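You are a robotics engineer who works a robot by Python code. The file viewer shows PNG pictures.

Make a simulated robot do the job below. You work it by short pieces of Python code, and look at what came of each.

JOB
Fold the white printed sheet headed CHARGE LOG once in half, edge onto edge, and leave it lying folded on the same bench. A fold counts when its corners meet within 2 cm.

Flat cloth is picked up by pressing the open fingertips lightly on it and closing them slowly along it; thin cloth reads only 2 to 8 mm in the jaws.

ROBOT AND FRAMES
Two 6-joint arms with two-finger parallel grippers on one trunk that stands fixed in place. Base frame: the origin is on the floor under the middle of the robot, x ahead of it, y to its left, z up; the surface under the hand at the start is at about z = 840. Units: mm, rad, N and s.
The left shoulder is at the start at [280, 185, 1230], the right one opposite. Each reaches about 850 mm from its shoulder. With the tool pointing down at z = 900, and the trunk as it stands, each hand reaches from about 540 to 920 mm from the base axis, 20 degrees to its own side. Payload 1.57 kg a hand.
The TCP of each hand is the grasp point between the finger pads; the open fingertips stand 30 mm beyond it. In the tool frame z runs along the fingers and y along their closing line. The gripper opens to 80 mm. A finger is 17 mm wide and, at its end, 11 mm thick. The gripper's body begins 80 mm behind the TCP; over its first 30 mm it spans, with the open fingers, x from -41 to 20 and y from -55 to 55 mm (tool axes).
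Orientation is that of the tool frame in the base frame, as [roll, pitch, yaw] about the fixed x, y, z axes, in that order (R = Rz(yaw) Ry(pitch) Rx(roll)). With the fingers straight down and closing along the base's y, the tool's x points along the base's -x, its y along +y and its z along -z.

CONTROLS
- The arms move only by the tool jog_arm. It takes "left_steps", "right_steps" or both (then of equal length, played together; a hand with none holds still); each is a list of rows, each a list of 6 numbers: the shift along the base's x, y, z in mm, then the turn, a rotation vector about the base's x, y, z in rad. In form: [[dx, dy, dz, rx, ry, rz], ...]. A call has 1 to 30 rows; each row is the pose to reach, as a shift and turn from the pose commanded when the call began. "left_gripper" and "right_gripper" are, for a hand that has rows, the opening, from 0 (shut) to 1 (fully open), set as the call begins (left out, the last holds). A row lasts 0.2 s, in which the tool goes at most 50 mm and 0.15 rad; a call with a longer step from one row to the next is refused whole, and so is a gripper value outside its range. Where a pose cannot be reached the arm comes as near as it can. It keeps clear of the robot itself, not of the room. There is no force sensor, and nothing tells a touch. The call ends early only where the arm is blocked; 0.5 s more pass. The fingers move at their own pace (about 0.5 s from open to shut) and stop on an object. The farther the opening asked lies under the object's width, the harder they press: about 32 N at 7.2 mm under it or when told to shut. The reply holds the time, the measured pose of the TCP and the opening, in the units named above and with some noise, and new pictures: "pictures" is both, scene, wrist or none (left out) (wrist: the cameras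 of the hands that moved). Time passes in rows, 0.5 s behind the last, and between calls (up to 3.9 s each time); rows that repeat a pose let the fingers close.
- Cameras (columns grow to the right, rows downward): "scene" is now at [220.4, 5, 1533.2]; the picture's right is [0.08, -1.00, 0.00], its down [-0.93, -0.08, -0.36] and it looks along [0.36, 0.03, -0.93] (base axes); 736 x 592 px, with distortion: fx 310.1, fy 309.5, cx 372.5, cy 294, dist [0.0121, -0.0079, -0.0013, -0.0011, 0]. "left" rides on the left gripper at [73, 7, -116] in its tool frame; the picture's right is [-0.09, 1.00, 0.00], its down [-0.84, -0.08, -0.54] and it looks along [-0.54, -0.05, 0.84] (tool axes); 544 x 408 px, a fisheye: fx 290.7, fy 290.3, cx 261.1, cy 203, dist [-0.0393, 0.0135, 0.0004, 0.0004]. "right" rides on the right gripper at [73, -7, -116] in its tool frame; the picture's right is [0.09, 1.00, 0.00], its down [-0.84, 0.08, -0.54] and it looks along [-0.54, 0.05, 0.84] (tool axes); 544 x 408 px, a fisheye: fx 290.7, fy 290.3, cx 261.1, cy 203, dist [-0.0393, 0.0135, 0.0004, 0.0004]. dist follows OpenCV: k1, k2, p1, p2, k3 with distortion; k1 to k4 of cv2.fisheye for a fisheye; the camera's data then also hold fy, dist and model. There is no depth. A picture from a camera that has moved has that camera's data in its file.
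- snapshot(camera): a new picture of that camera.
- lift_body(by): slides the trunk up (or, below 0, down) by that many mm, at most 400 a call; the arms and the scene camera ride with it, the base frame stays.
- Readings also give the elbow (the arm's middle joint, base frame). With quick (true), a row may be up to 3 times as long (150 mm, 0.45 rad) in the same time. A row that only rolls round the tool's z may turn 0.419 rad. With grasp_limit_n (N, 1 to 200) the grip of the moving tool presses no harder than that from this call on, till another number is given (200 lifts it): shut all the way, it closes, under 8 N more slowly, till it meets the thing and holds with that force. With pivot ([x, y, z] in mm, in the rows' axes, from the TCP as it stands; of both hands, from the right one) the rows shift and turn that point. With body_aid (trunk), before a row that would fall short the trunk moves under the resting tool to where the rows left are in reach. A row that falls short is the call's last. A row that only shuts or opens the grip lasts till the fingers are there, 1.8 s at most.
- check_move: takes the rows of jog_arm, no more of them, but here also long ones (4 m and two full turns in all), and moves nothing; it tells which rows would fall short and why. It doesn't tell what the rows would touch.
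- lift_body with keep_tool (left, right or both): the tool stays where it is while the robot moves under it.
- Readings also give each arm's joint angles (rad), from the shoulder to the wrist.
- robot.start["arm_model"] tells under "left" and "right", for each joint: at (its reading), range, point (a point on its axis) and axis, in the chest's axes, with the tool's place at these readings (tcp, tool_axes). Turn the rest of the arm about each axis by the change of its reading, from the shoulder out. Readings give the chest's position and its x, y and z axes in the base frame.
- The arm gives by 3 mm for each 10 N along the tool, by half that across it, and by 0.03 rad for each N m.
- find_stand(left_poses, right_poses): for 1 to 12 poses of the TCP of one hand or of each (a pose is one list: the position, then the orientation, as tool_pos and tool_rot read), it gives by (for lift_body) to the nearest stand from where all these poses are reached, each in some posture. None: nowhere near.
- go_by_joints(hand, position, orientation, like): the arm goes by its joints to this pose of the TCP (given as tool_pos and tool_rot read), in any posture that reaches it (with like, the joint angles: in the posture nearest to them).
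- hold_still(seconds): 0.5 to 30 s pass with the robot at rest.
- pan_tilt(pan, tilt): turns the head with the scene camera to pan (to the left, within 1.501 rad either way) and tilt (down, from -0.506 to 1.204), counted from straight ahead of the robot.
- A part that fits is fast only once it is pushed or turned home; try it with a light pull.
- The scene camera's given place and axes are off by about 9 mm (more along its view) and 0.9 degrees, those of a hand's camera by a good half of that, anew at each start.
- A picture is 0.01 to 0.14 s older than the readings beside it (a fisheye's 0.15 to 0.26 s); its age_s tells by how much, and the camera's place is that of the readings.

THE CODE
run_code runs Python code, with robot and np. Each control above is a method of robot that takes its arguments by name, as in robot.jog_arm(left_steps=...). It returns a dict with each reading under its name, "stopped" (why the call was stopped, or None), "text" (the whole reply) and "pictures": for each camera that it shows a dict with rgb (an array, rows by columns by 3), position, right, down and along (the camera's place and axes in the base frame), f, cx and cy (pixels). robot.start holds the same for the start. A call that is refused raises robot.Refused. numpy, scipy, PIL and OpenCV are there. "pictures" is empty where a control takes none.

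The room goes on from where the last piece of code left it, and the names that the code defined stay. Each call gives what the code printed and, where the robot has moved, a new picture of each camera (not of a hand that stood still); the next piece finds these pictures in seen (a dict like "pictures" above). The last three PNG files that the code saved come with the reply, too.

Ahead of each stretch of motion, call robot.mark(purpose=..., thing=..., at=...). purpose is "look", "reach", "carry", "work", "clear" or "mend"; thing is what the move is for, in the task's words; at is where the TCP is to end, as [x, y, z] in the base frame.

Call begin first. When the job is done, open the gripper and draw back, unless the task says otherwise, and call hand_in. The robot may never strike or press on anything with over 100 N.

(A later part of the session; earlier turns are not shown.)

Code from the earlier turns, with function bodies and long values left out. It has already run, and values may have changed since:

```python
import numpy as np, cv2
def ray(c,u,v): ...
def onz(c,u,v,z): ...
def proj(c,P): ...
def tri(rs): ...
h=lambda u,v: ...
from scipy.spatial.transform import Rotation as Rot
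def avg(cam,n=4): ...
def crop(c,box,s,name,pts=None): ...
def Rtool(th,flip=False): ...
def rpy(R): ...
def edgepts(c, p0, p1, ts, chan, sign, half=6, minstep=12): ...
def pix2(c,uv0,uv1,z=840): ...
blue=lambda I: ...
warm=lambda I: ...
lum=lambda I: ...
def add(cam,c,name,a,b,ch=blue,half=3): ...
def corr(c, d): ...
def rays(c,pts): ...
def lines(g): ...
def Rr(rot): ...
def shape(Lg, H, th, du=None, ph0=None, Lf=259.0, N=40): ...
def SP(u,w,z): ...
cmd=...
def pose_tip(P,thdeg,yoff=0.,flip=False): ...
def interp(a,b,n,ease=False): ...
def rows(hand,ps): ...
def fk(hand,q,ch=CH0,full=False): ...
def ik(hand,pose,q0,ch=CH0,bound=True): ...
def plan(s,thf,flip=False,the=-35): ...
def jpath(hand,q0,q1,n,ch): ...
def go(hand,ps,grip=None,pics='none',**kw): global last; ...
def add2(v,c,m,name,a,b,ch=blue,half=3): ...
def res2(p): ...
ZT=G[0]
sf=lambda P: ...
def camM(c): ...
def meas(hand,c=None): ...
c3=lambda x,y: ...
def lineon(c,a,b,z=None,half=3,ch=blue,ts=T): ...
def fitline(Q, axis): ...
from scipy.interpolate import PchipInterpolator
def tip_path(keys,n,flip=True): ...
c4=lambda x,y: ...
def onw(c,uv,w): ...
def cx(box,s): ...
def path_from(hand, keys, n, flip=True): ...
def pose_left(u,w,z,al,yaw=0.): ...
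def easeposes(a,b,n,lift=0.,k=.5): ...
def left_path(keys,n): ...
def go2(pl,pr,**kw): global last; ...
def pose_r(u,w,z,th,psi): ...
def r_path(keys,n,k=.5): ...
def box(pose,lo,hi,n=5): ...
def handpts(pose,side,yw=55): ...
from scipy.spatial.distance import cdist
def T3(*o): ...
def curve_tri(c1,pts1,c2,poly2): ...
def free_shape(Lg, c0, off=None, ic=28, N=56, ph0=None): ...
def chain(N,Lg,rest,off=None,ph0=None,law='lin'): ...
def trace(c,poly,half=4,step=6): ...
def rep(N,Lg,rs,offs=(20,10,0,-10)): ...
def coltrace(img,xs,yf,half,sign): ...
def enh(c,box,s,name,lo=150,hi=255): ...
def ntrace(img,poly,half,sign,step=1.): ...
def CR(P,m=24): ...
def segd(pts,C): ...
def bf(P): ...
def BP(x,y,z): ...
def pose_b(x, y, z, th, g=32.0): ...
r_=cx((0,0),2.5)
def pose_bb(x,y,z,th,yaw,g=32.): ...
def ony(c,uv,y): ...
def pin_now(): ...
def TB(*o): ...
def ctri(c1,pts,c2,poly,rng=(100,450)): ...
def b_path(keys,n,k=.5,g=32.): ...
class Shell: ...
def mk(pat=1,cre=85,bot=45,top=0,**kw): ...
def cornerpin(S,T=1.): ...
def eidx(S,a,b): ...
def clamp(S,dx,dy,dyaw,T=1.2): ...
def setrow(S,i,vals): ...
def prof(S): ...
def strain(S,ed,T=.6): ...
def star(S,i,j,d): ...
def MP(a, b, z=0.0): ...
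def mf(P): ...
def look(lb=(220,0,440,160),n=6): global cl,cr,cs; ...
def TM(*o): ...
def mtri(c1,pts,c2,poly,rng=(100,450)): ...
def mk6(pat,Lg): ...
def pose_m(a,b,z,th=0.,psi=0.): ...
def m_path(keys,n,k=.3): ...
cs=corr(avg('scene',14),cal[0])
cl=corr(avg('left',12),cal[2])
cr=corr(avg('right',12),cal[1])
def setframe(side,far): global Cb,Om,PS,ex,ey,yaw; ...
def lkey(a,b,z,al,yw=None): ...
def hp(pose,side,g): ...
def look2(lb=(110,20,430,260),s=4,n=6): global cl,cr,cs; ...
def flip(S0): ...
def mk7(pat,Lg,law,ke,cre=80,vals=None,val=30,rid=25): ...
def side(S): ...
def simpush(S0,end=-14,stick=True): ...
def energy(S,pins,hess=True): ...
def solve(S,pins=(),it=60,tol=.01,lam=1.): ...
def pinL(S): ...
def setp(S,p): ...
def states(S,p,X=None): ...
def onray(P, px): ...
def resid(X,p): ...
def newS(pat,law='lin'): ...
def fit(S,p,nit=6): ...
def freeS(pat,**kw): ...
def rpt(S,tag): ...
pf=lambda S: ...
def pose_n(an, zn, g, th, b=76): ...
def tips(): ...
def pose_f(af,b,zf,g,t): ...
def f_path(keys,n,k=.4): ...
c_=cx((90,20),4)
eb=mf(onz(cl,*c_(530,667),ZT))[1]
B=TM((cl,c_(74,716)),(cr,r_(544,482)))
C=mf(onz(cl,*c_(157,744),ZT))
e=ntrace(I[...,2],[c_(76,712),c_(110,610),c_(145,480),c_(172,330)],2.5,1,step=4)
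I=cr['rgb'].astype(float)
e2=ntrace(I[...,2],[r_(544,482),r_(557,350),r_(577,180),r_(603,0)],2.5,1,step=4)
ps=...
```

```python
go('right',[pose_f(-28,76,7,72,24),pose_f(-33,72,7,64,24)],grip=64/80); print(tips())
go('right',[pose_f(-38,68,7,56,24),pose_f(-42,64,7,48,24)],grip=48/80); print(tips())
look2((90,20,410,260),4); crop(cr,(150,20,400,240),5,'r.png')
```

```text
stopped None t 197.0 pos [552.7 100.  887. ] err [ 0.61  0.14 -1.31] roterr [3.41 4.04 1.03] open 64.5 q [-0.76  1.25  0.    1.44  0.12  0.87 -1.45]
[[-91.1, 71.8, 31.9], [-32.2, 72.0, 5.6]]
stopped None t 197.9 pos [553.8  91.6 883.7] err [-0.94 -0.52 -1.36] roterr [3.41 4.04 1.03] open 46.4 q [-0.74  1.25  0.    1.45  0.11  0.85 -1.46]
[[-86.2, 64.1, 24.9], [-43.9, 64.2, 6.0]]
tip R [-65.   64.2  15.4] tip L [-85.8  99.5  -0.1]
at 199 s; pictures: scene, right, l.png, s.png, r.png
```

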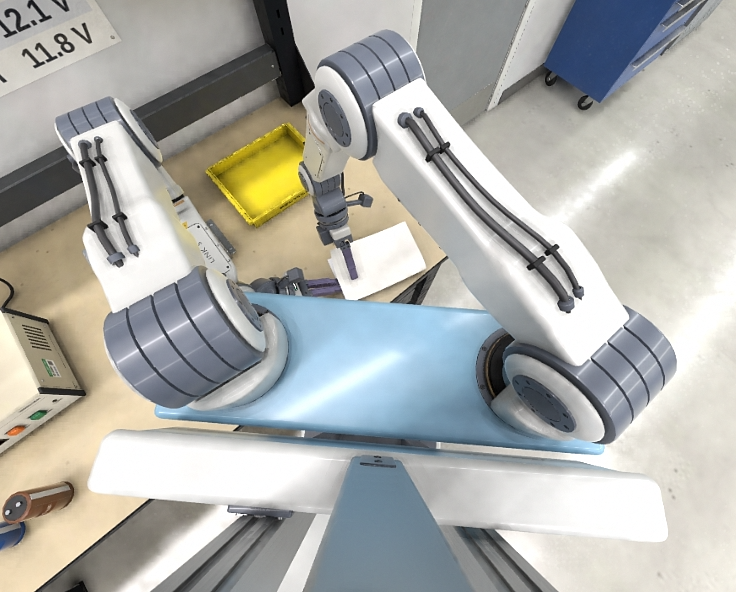

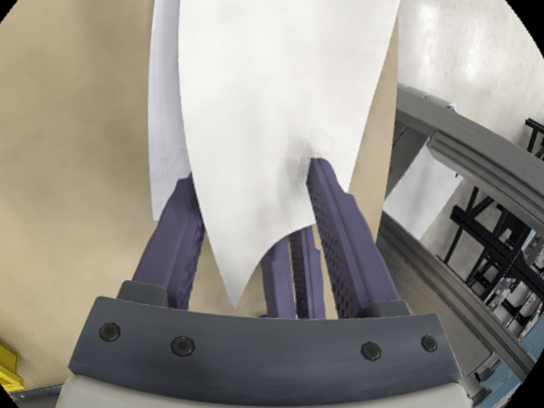

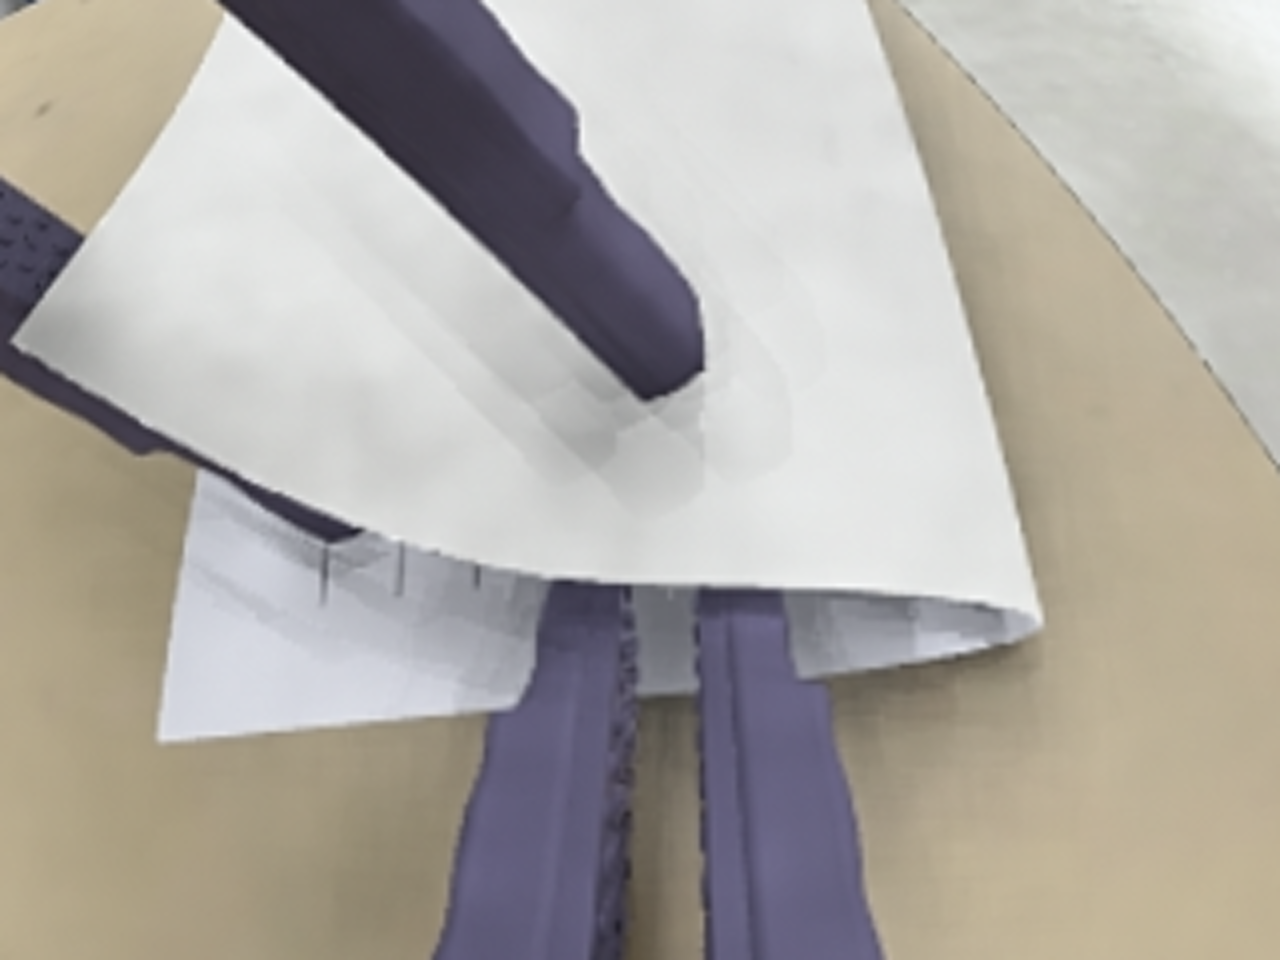

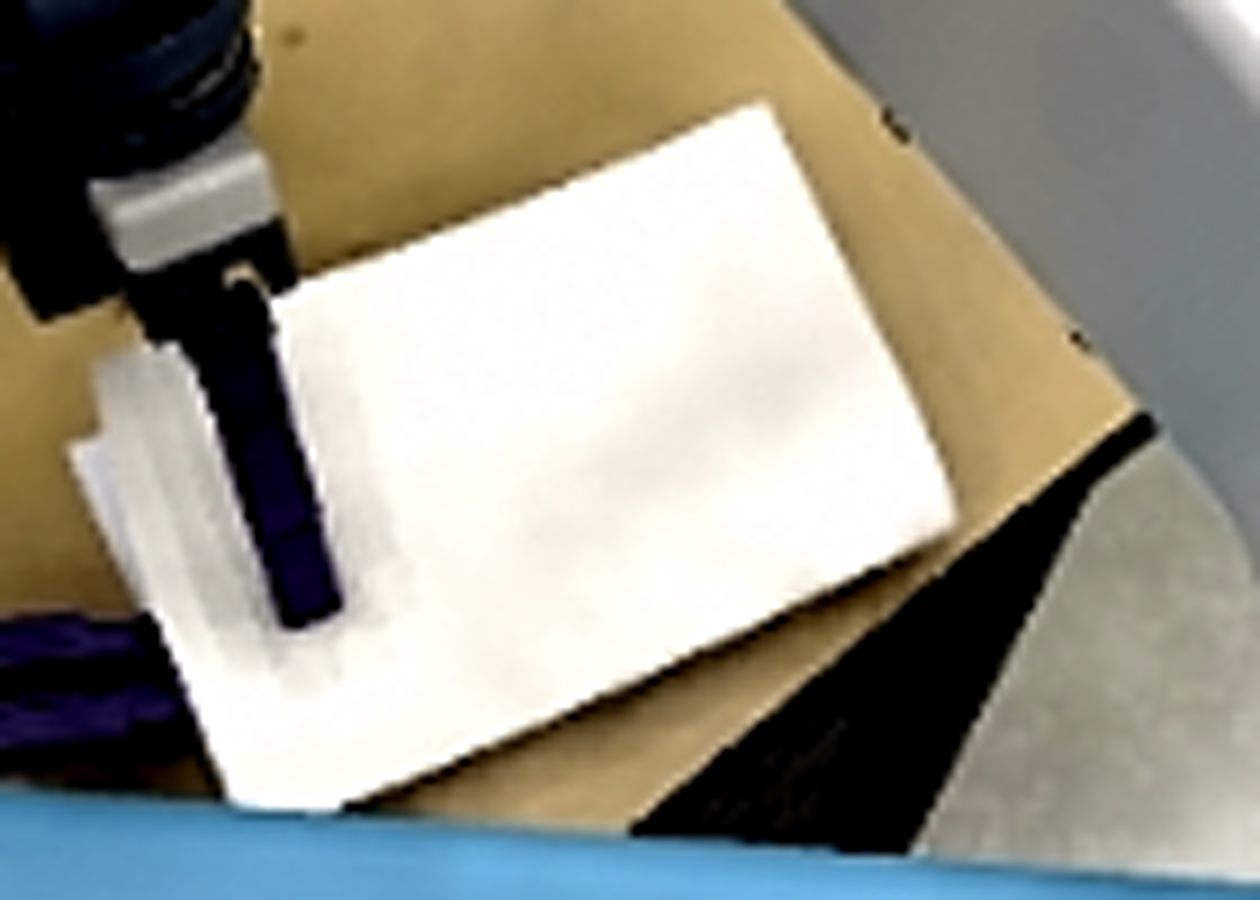

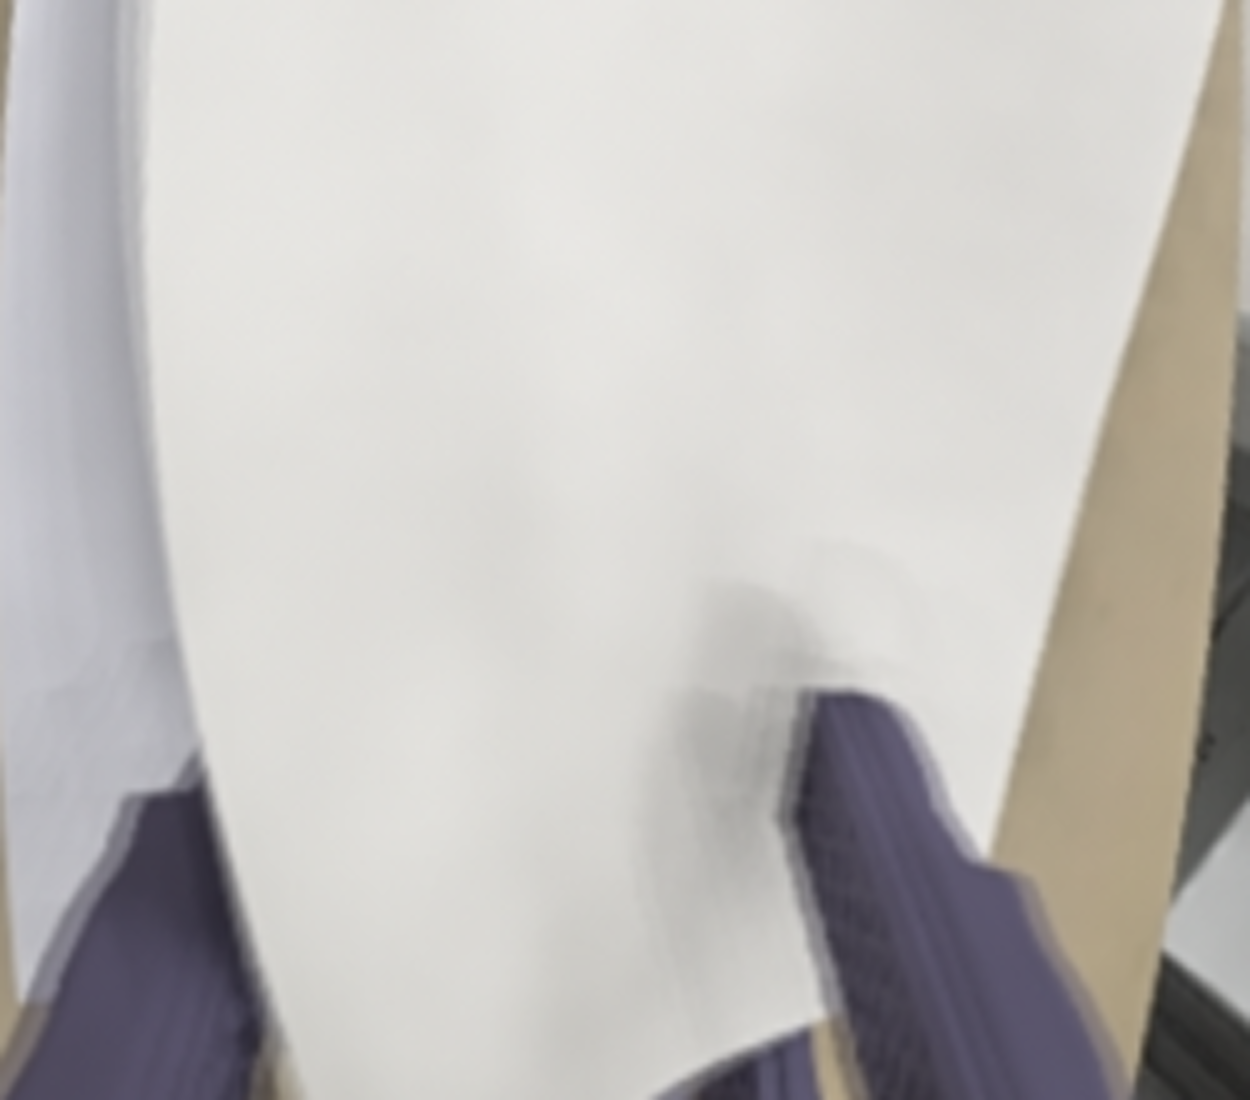

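```python
robot.mark(purpose='mend',thing='CHARGE LOG sheet',at=[float(x) for x in pose_f(24,83,6.5,80,23)[0]])
go('right',[pose_f(-30,65,9,66,24)],grip=60/80)
ps=f_path([(-23.6,65,8,80,24),(-5,69,7.5,80,24),(14,77,7,80,23.5),(25,83,6.5,80,23)],12)
go('right',ps,grip=1.); print(tips())
look2((90,20,410,260),4)
```

```text
stopped None t 199.9 pos [556.7  95.5 891. ] err [-0.77  0.58  0.28] roterr [3.41 4.04 1.03] open 59.6 q [-0.74  1.24  0.    1.44  0.11  0.87 -1.46]
stopped None t 202.8 pos [588.7 135.1 888.9] err [-0.61  0.18 -1.73] roterr [1.12 2.03 1.02] open 79.8 q [-0.76  1.34  0.    1.17  0.1   1.03 -1.42]
[[-49.0, 83.4, 36.0], [24.4, 83.6, 4.8]]
tip R [-12.3  83.5  20.4] tip L [-85.8  99.4  -0.1]
at 203 s; pictures: scene, right, r.png, l.png, s.png
```

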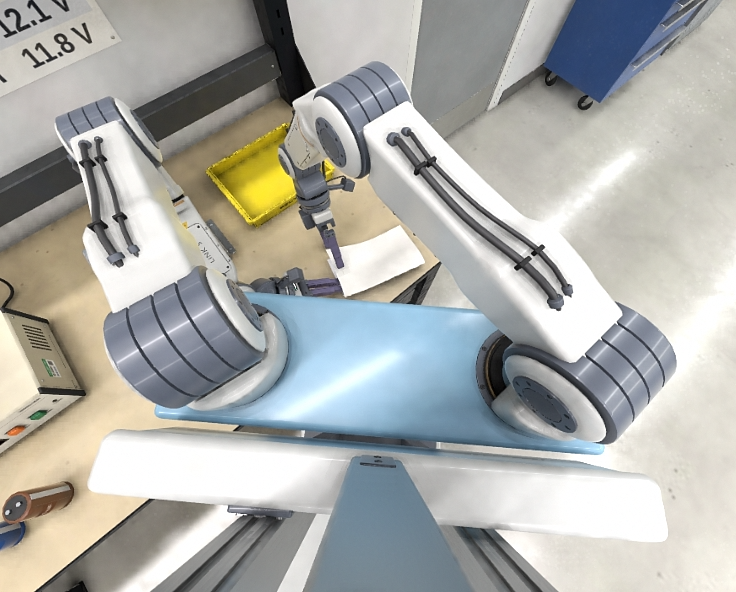

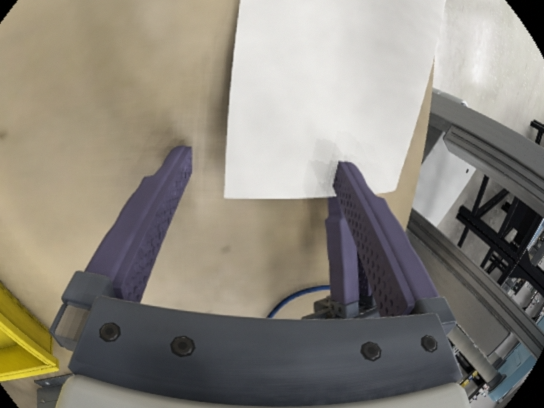

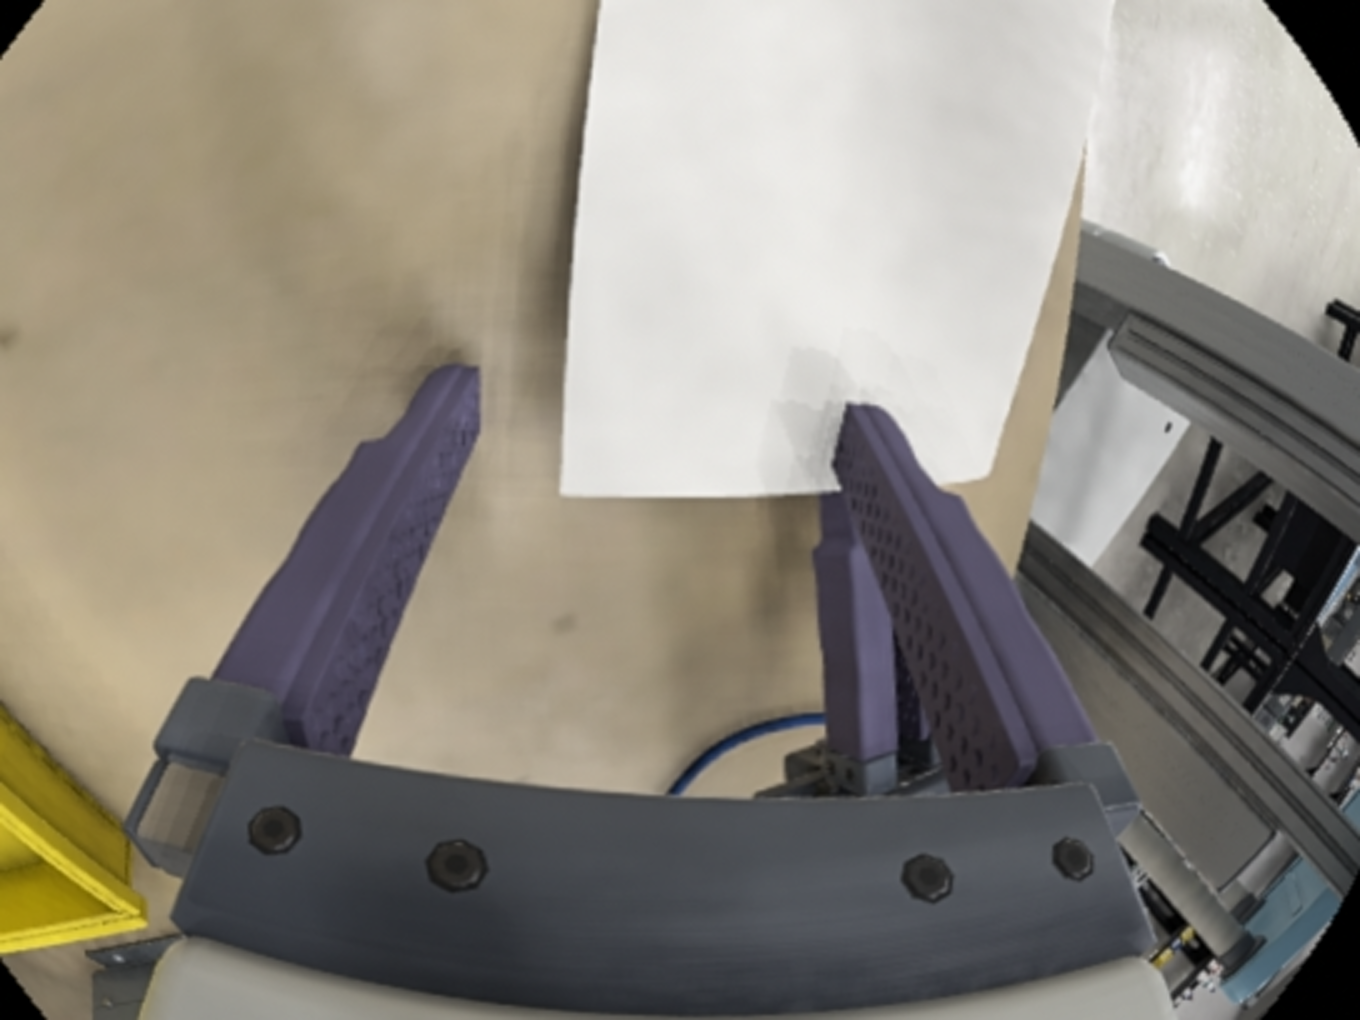

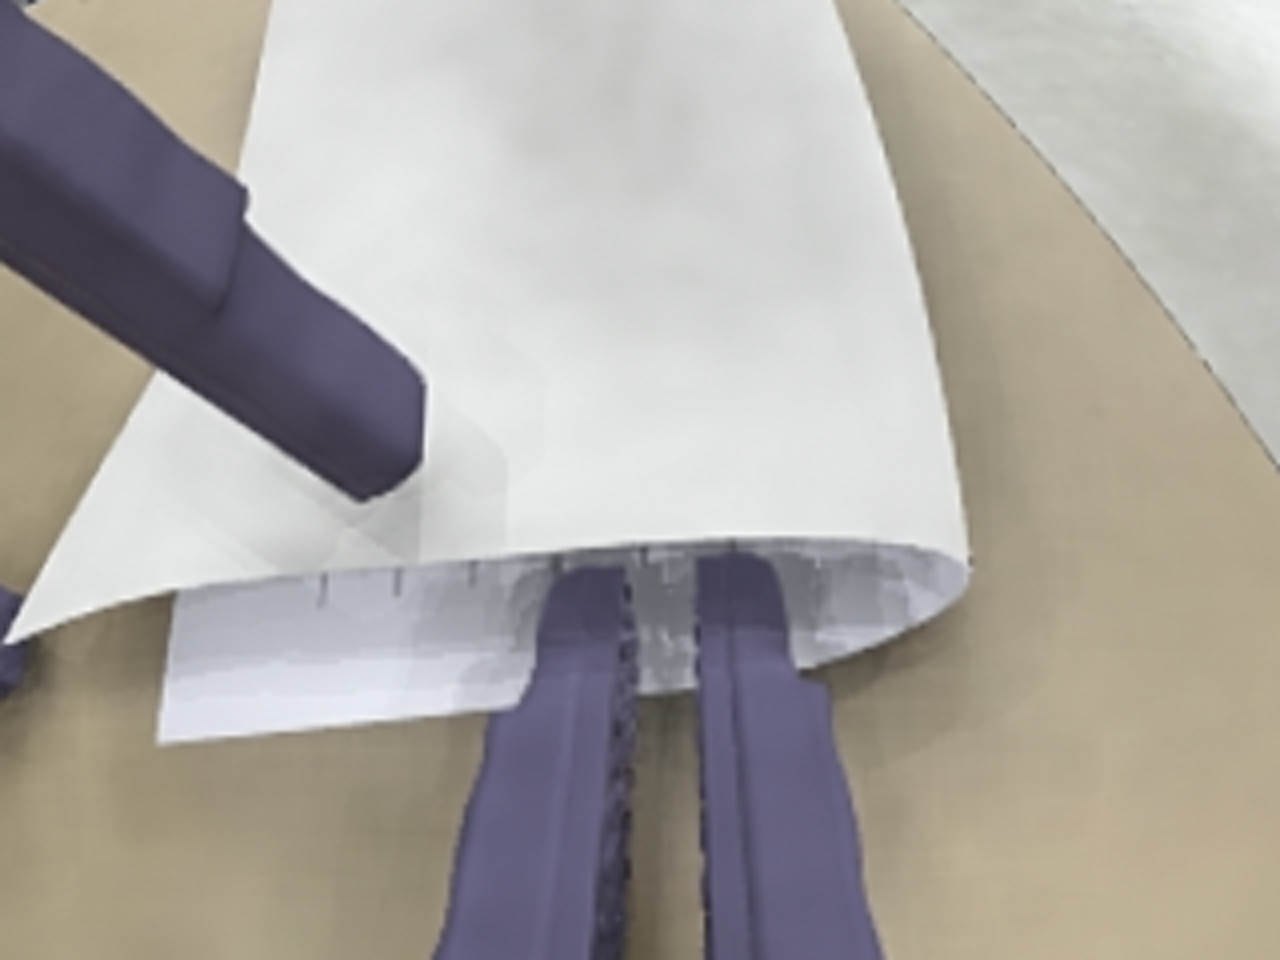

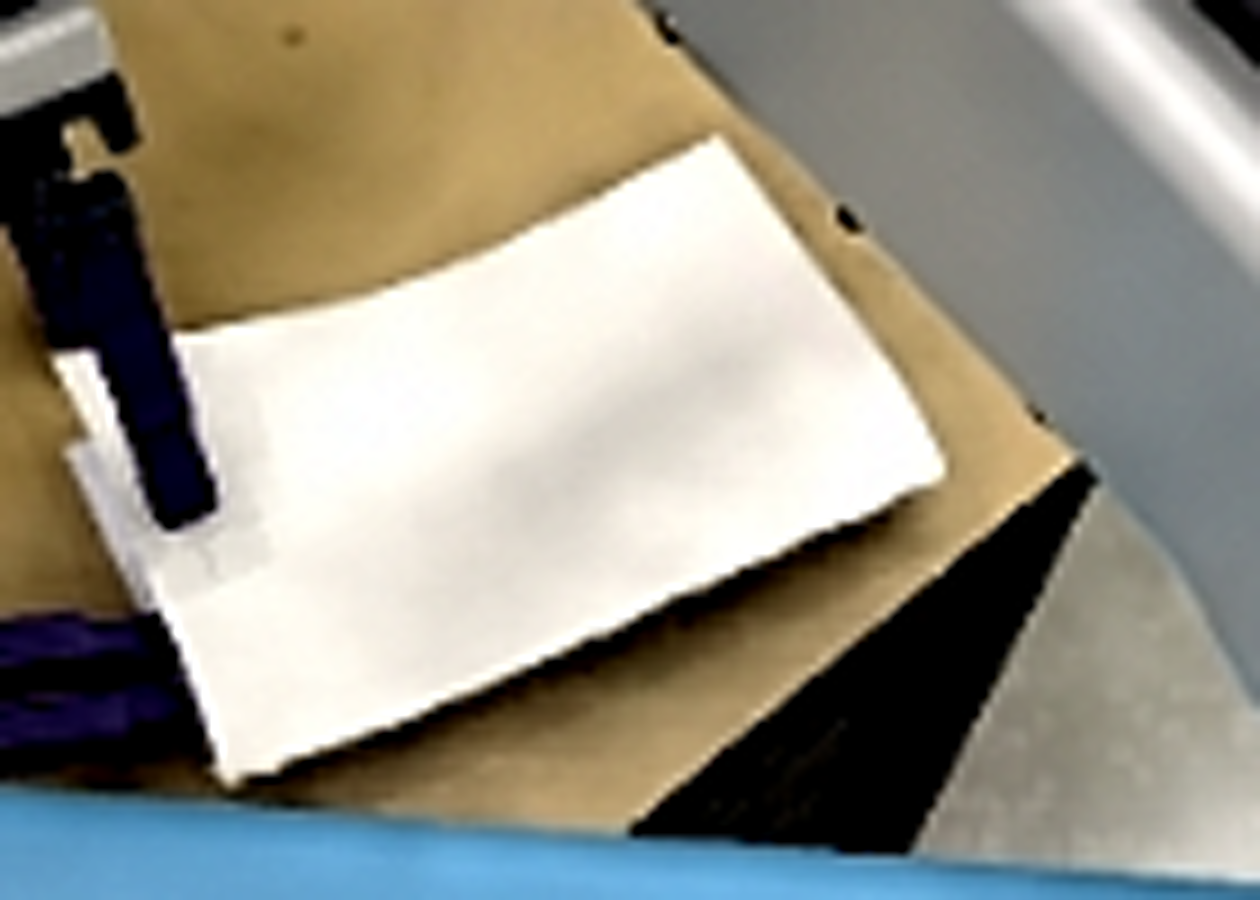

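```python
B=TM((cl,c_(2,646)),(cr,r_(560,495))); print('B',B)
def gen_path(P,n,k=.4):
    # smooth path through full poses
    pos=np.array([p[0]+p[1]@[0,0,30.] for p in P]); rv=np.array([Rot.from_matrix(p[1]@P[0][1].T).as_rotvec() for p in P])
    d=np.r_[0,np.cumsum(np.sqrt((np.diff(pos,axis=0)**2).sum(1)+(110**2)*(np.diff(rv,axis=0)**2).sum(1)))]; F=PchipInterpolator(d/d[-1],np.c_[pos,rv]); out=[]
    for t in np.arange(1,n+1)/n:
        v=F((1-k)*t+k*t*t*(3-2*t)); R=Rot.from_rotvec(v[3:]).as_matrix()@P[0][1]; out.append((v[:3]-R@[0,0,30.],R))
    return out
ps=gen_path([cmd['right'],pose_m(-8,80,44,-17,-5),pose_m(-8,45,54,-7,-45),pose_m(-10,2,42,0,-84),pose_m(-10,-6,22,0,-91)],16,.3)+[pose_m(-10,-6,z,0,-91) for z in (17,12.5,8.5,5.5,4)]
print(robot.check_move(right_steps=rows('right',ps))['text'][:200],min(cdist(hp(cmd['left'],'left',9),hp(p,'right',80)).min() for p in ps))
for p in ps[::2]: print([mf(p[0]+p[1]@[0,s*45,30.]).round().tolist() for s in (1,-1)])
```

```text
B (array([12.4, 98.2, 27.1]), [1.0, 1.0])
every row is in reach 31.573043319464205
[[-53.0, 83.0, 48.0], [32.0, 81.0, 17.0]]
[[-50.0, 85.0, 58.0], [36.0, 72.0, 34.0]]
[[-48.0, 84.0, 59.0], [35.0, 53.0, 43.0]]
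[[-43.0, 80.0, 58.0], [28.0, 26.0, 49.0]]
[[-36.0, 73.0, 56.0], [19.0, 2.0, 51.0]]
[[-26.0, 62.0, 51.0], [8.0, -21.0, 50.0]]
[[-18.0, 51.0, 45.0], [-2.0, -38.0, 45.0]]
[[-11.0, 42.0, 32.0], [-9.0, -48.0, 32.0]]
[[-9.0, 39.0, 17.0], [-11.0, -51.0, 17.0]]
[[-9.0, 39.0, 8.0], [-11.0, -51.0, 8.0]]
[[-9.0, 39.0, 4.0], [-11.0, -51.0, 4.0]]
at 203 s; pictures: scene
```

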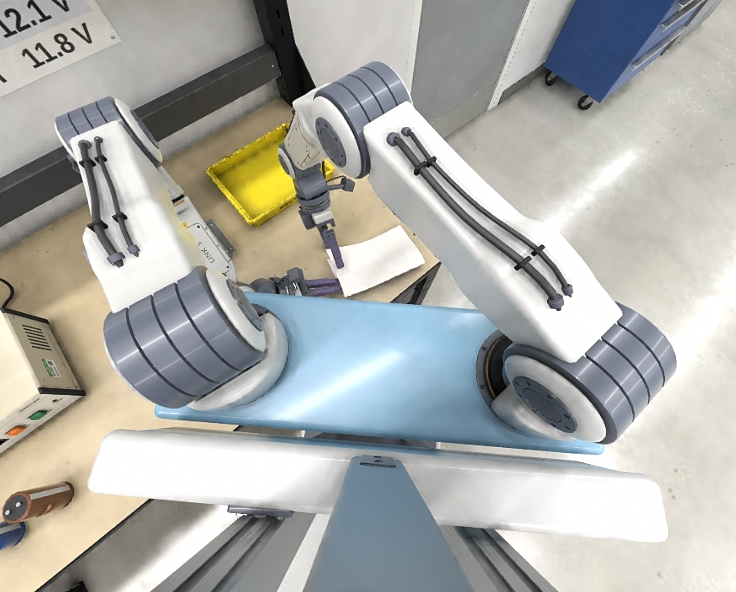

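```python
robot.mark(purpose='mend',thing='CHARGE LOG sheet',at=[float(x) for x in ps[-1][0]])
go('right',ps); print(tips())
look2((60,0,400,230),4)
```

```text
Traceback (most recent call last):
  File "code162", line 2, in <module>
    go('right',ps); print(tips())
    ~~^^^^^^^^^^^^
  File "code12", line 7, in go
    r=robot.jog_arm(**a,**kw); last=r
Refused: row 7 steps farther than a row can; nothing moved
at 203 s; pictures: scene
```

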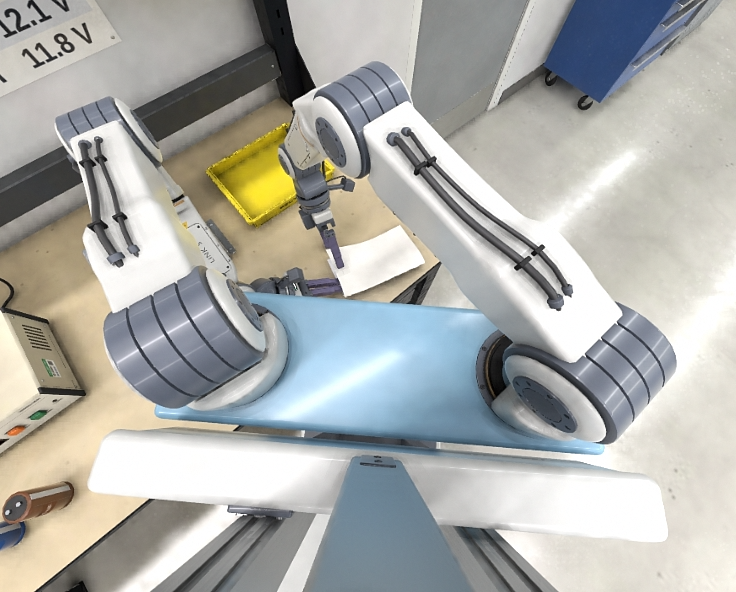

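```python
ps=gen_path([cmd['right'],pose_m(-8,80,44,-17,-5),pose_m(-8,45,54,-7,-45),pose_m(-10,2,42,0,-84),pose_m(-10,-6,22,0,-91)],18,.15)+[pose_m(-10,-6,z,0,-91) for z in (17,12.5,8.5,5.5,4)]
print(max(Rot.from_matrix(b[1]@a[1].T).magnitude() for a,b in zip([cmd['right']]+ps,ps)))
robot.mark(purpose='mend',thing='CHARGE LOG sheet',at=[float(x) for x in ps[-1][0]])
go('right',ps); print(tips())
look2((60,0,400,230),4)
```

```text
0.1272609966133564
stopped None t 207.9 pos [626.8  53.5 873.8] err [ 0.33  0.05 -1.09] roterr [ 5.6  -2.56 -4.72] open 79.8 q [-0.6   1.14  0.    1.75  0.02  0.24  0.07]
[[-8.7, 33.9, 3.1], [-10.4, -45.9, 2.8]]
tip R [-9.5 -6.   2.9] tip L [-85.8  99.4  -0.1]
at 208 s; pictures: scene, right, r.png, l.png, s.png
```

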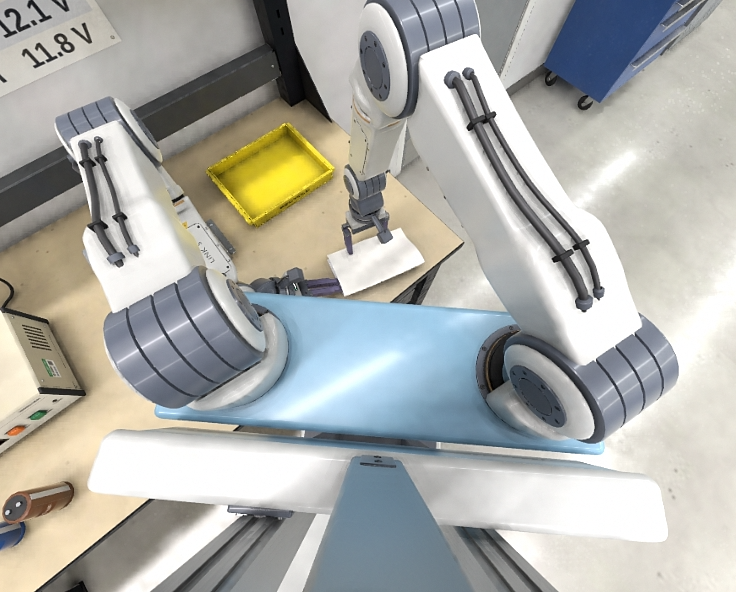

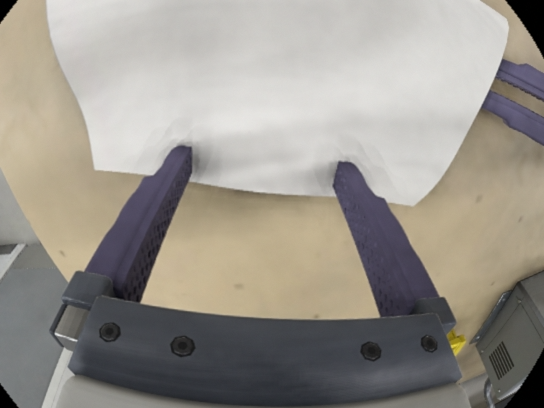

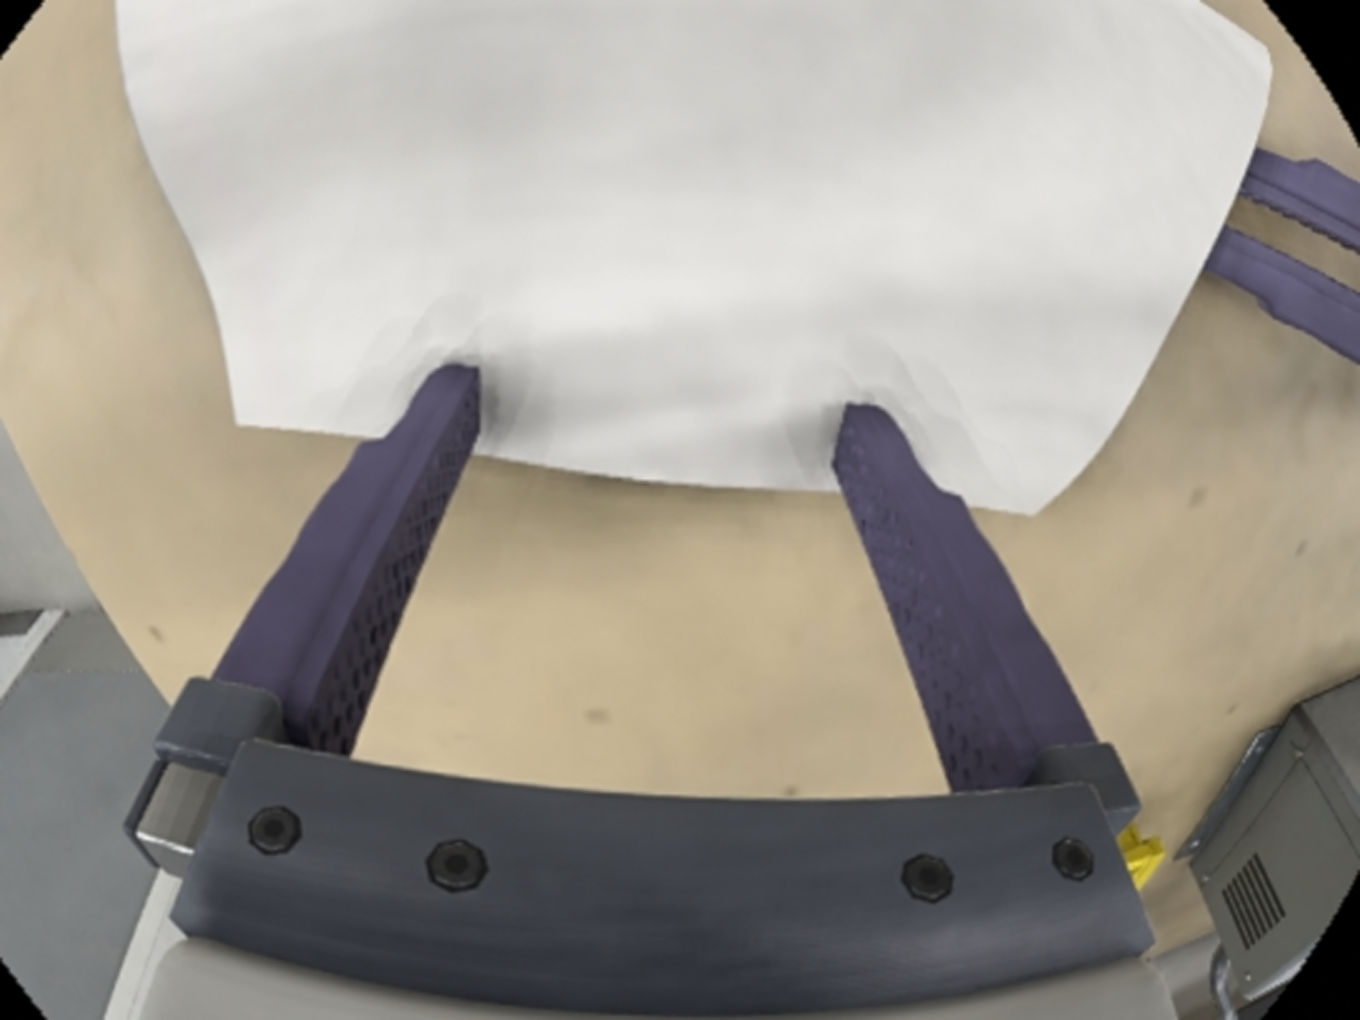

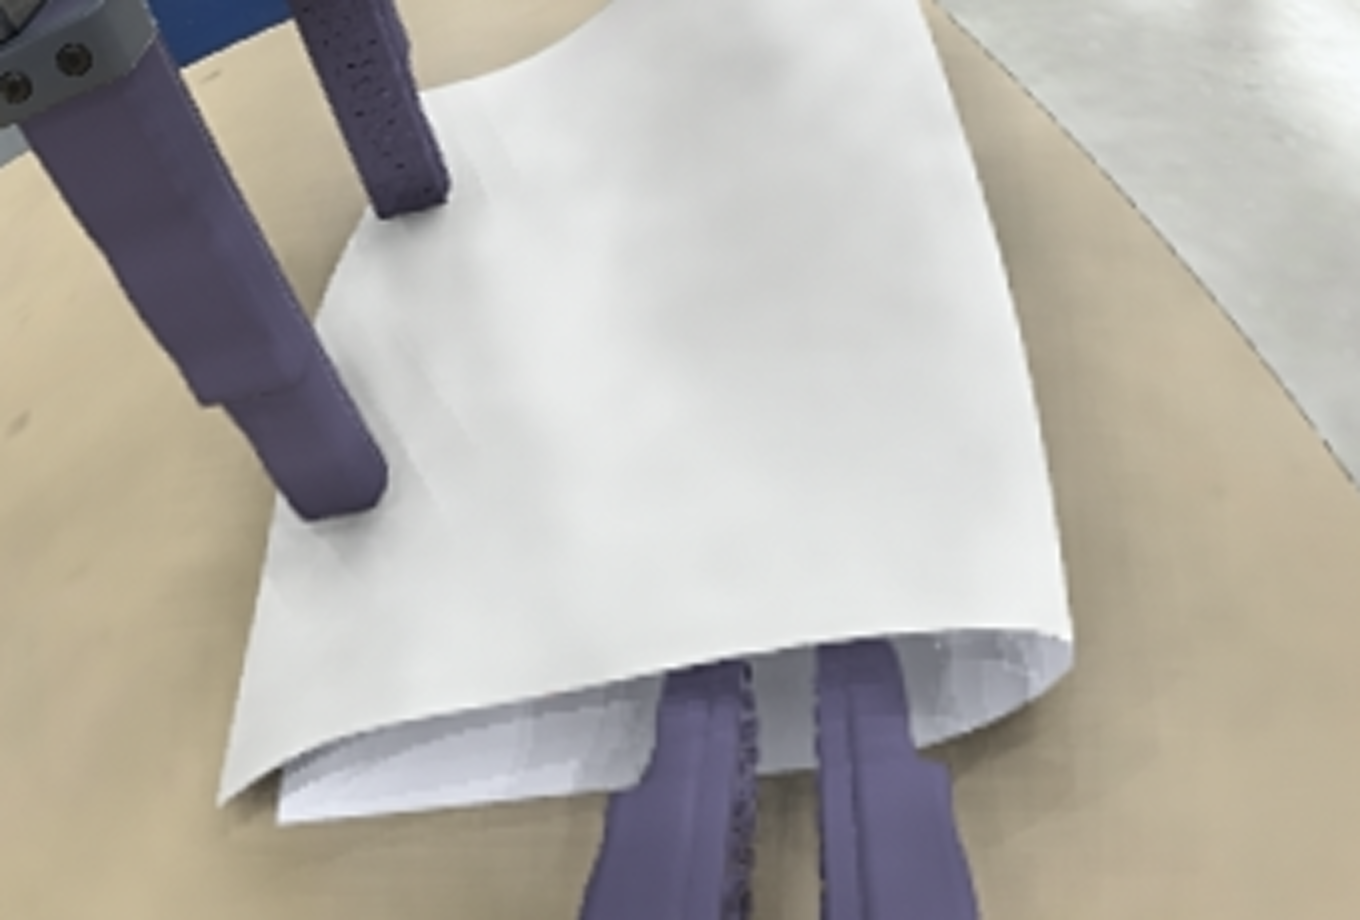

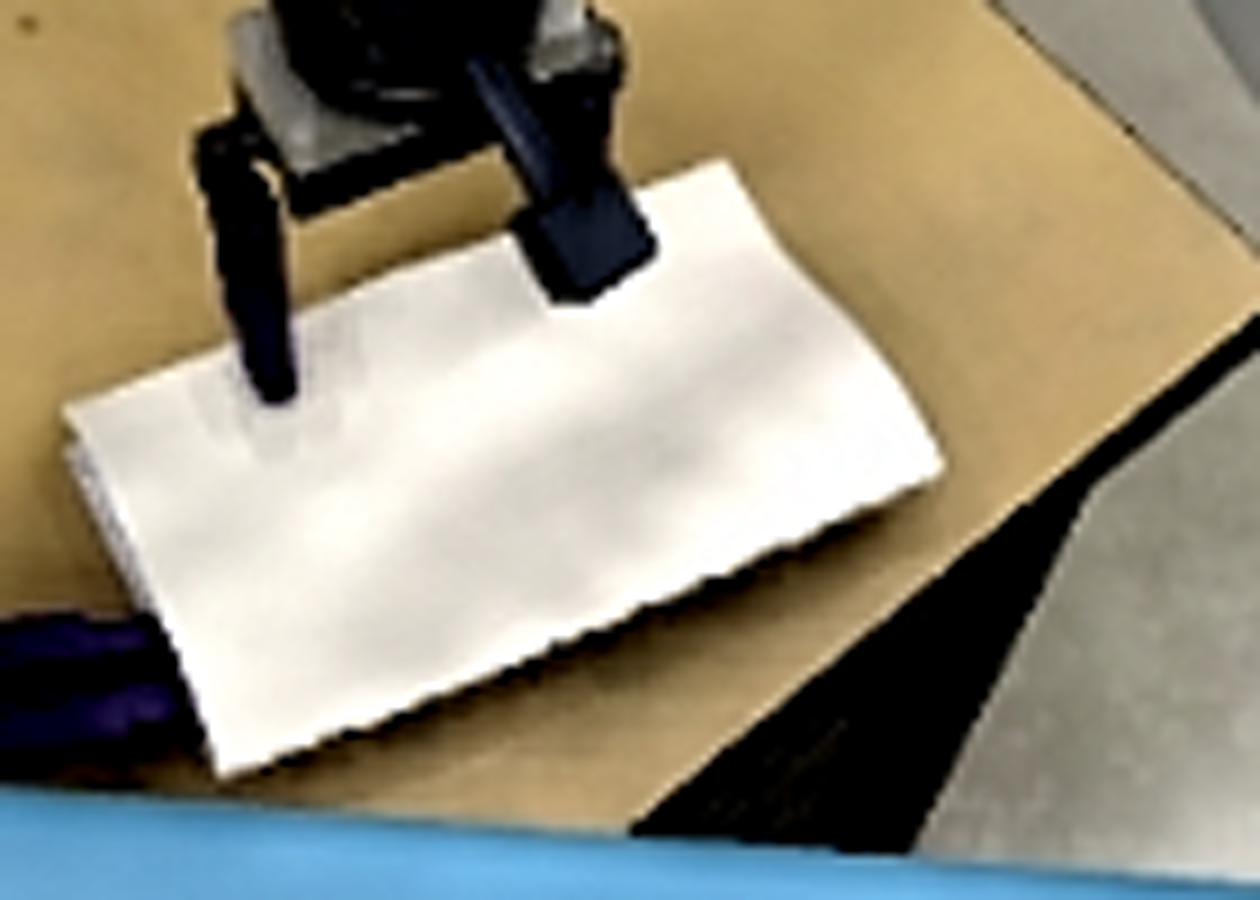

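```python
n=16
pr=[pose_m(-10,-6,z,0,-91) for z in (5.5,7.5,10,13,17)]+m_path([(-10,-6,17,0,-91),(-8,-4,35,0,-91),(5,10,75,0,-91)],n-5,k=.5)
pl=[pose_left(*lkey(-84,eb-5.2,-1,55)),pose_left(*lkey(-84,eb-4.5,1.5,55)),pose_left(*lkey(-84,eb-2.5,3.5,55))]+left_path([lkey(-84,eb-2.5,3.5,55),lkey(-83,113,8,55),lkey(-78,135,22,54),lkey(-45,172,52,52)],n-3)
print(robot.check_move(left_steps=rows('left',pl),right_steps=rows('right',pr))['text'][:100],min(cdist(hp(a,'left',9),hp(b,'right',80)).min() for a,b in zip(pl,pr)))
robot.mark(purpose='clear',thing='CHARGE LOG sheet',at=[float(x) for x in pr[-1][0]])
go2(pl,pr)
look2((140,0,400,195),5)
```

```text
every row is in reach 64.22362372081892
left None err [-1.83  0.65 -1.06] open 8.5
right None err [ 0.66 -0.48 -0.49] open 79.8
tip R [ 5.5  9.4 74.5] tip L [-46.3 173.5  50.9]
at 212 s; pictures: scene, right, left, r.png, l.png, s.png
```

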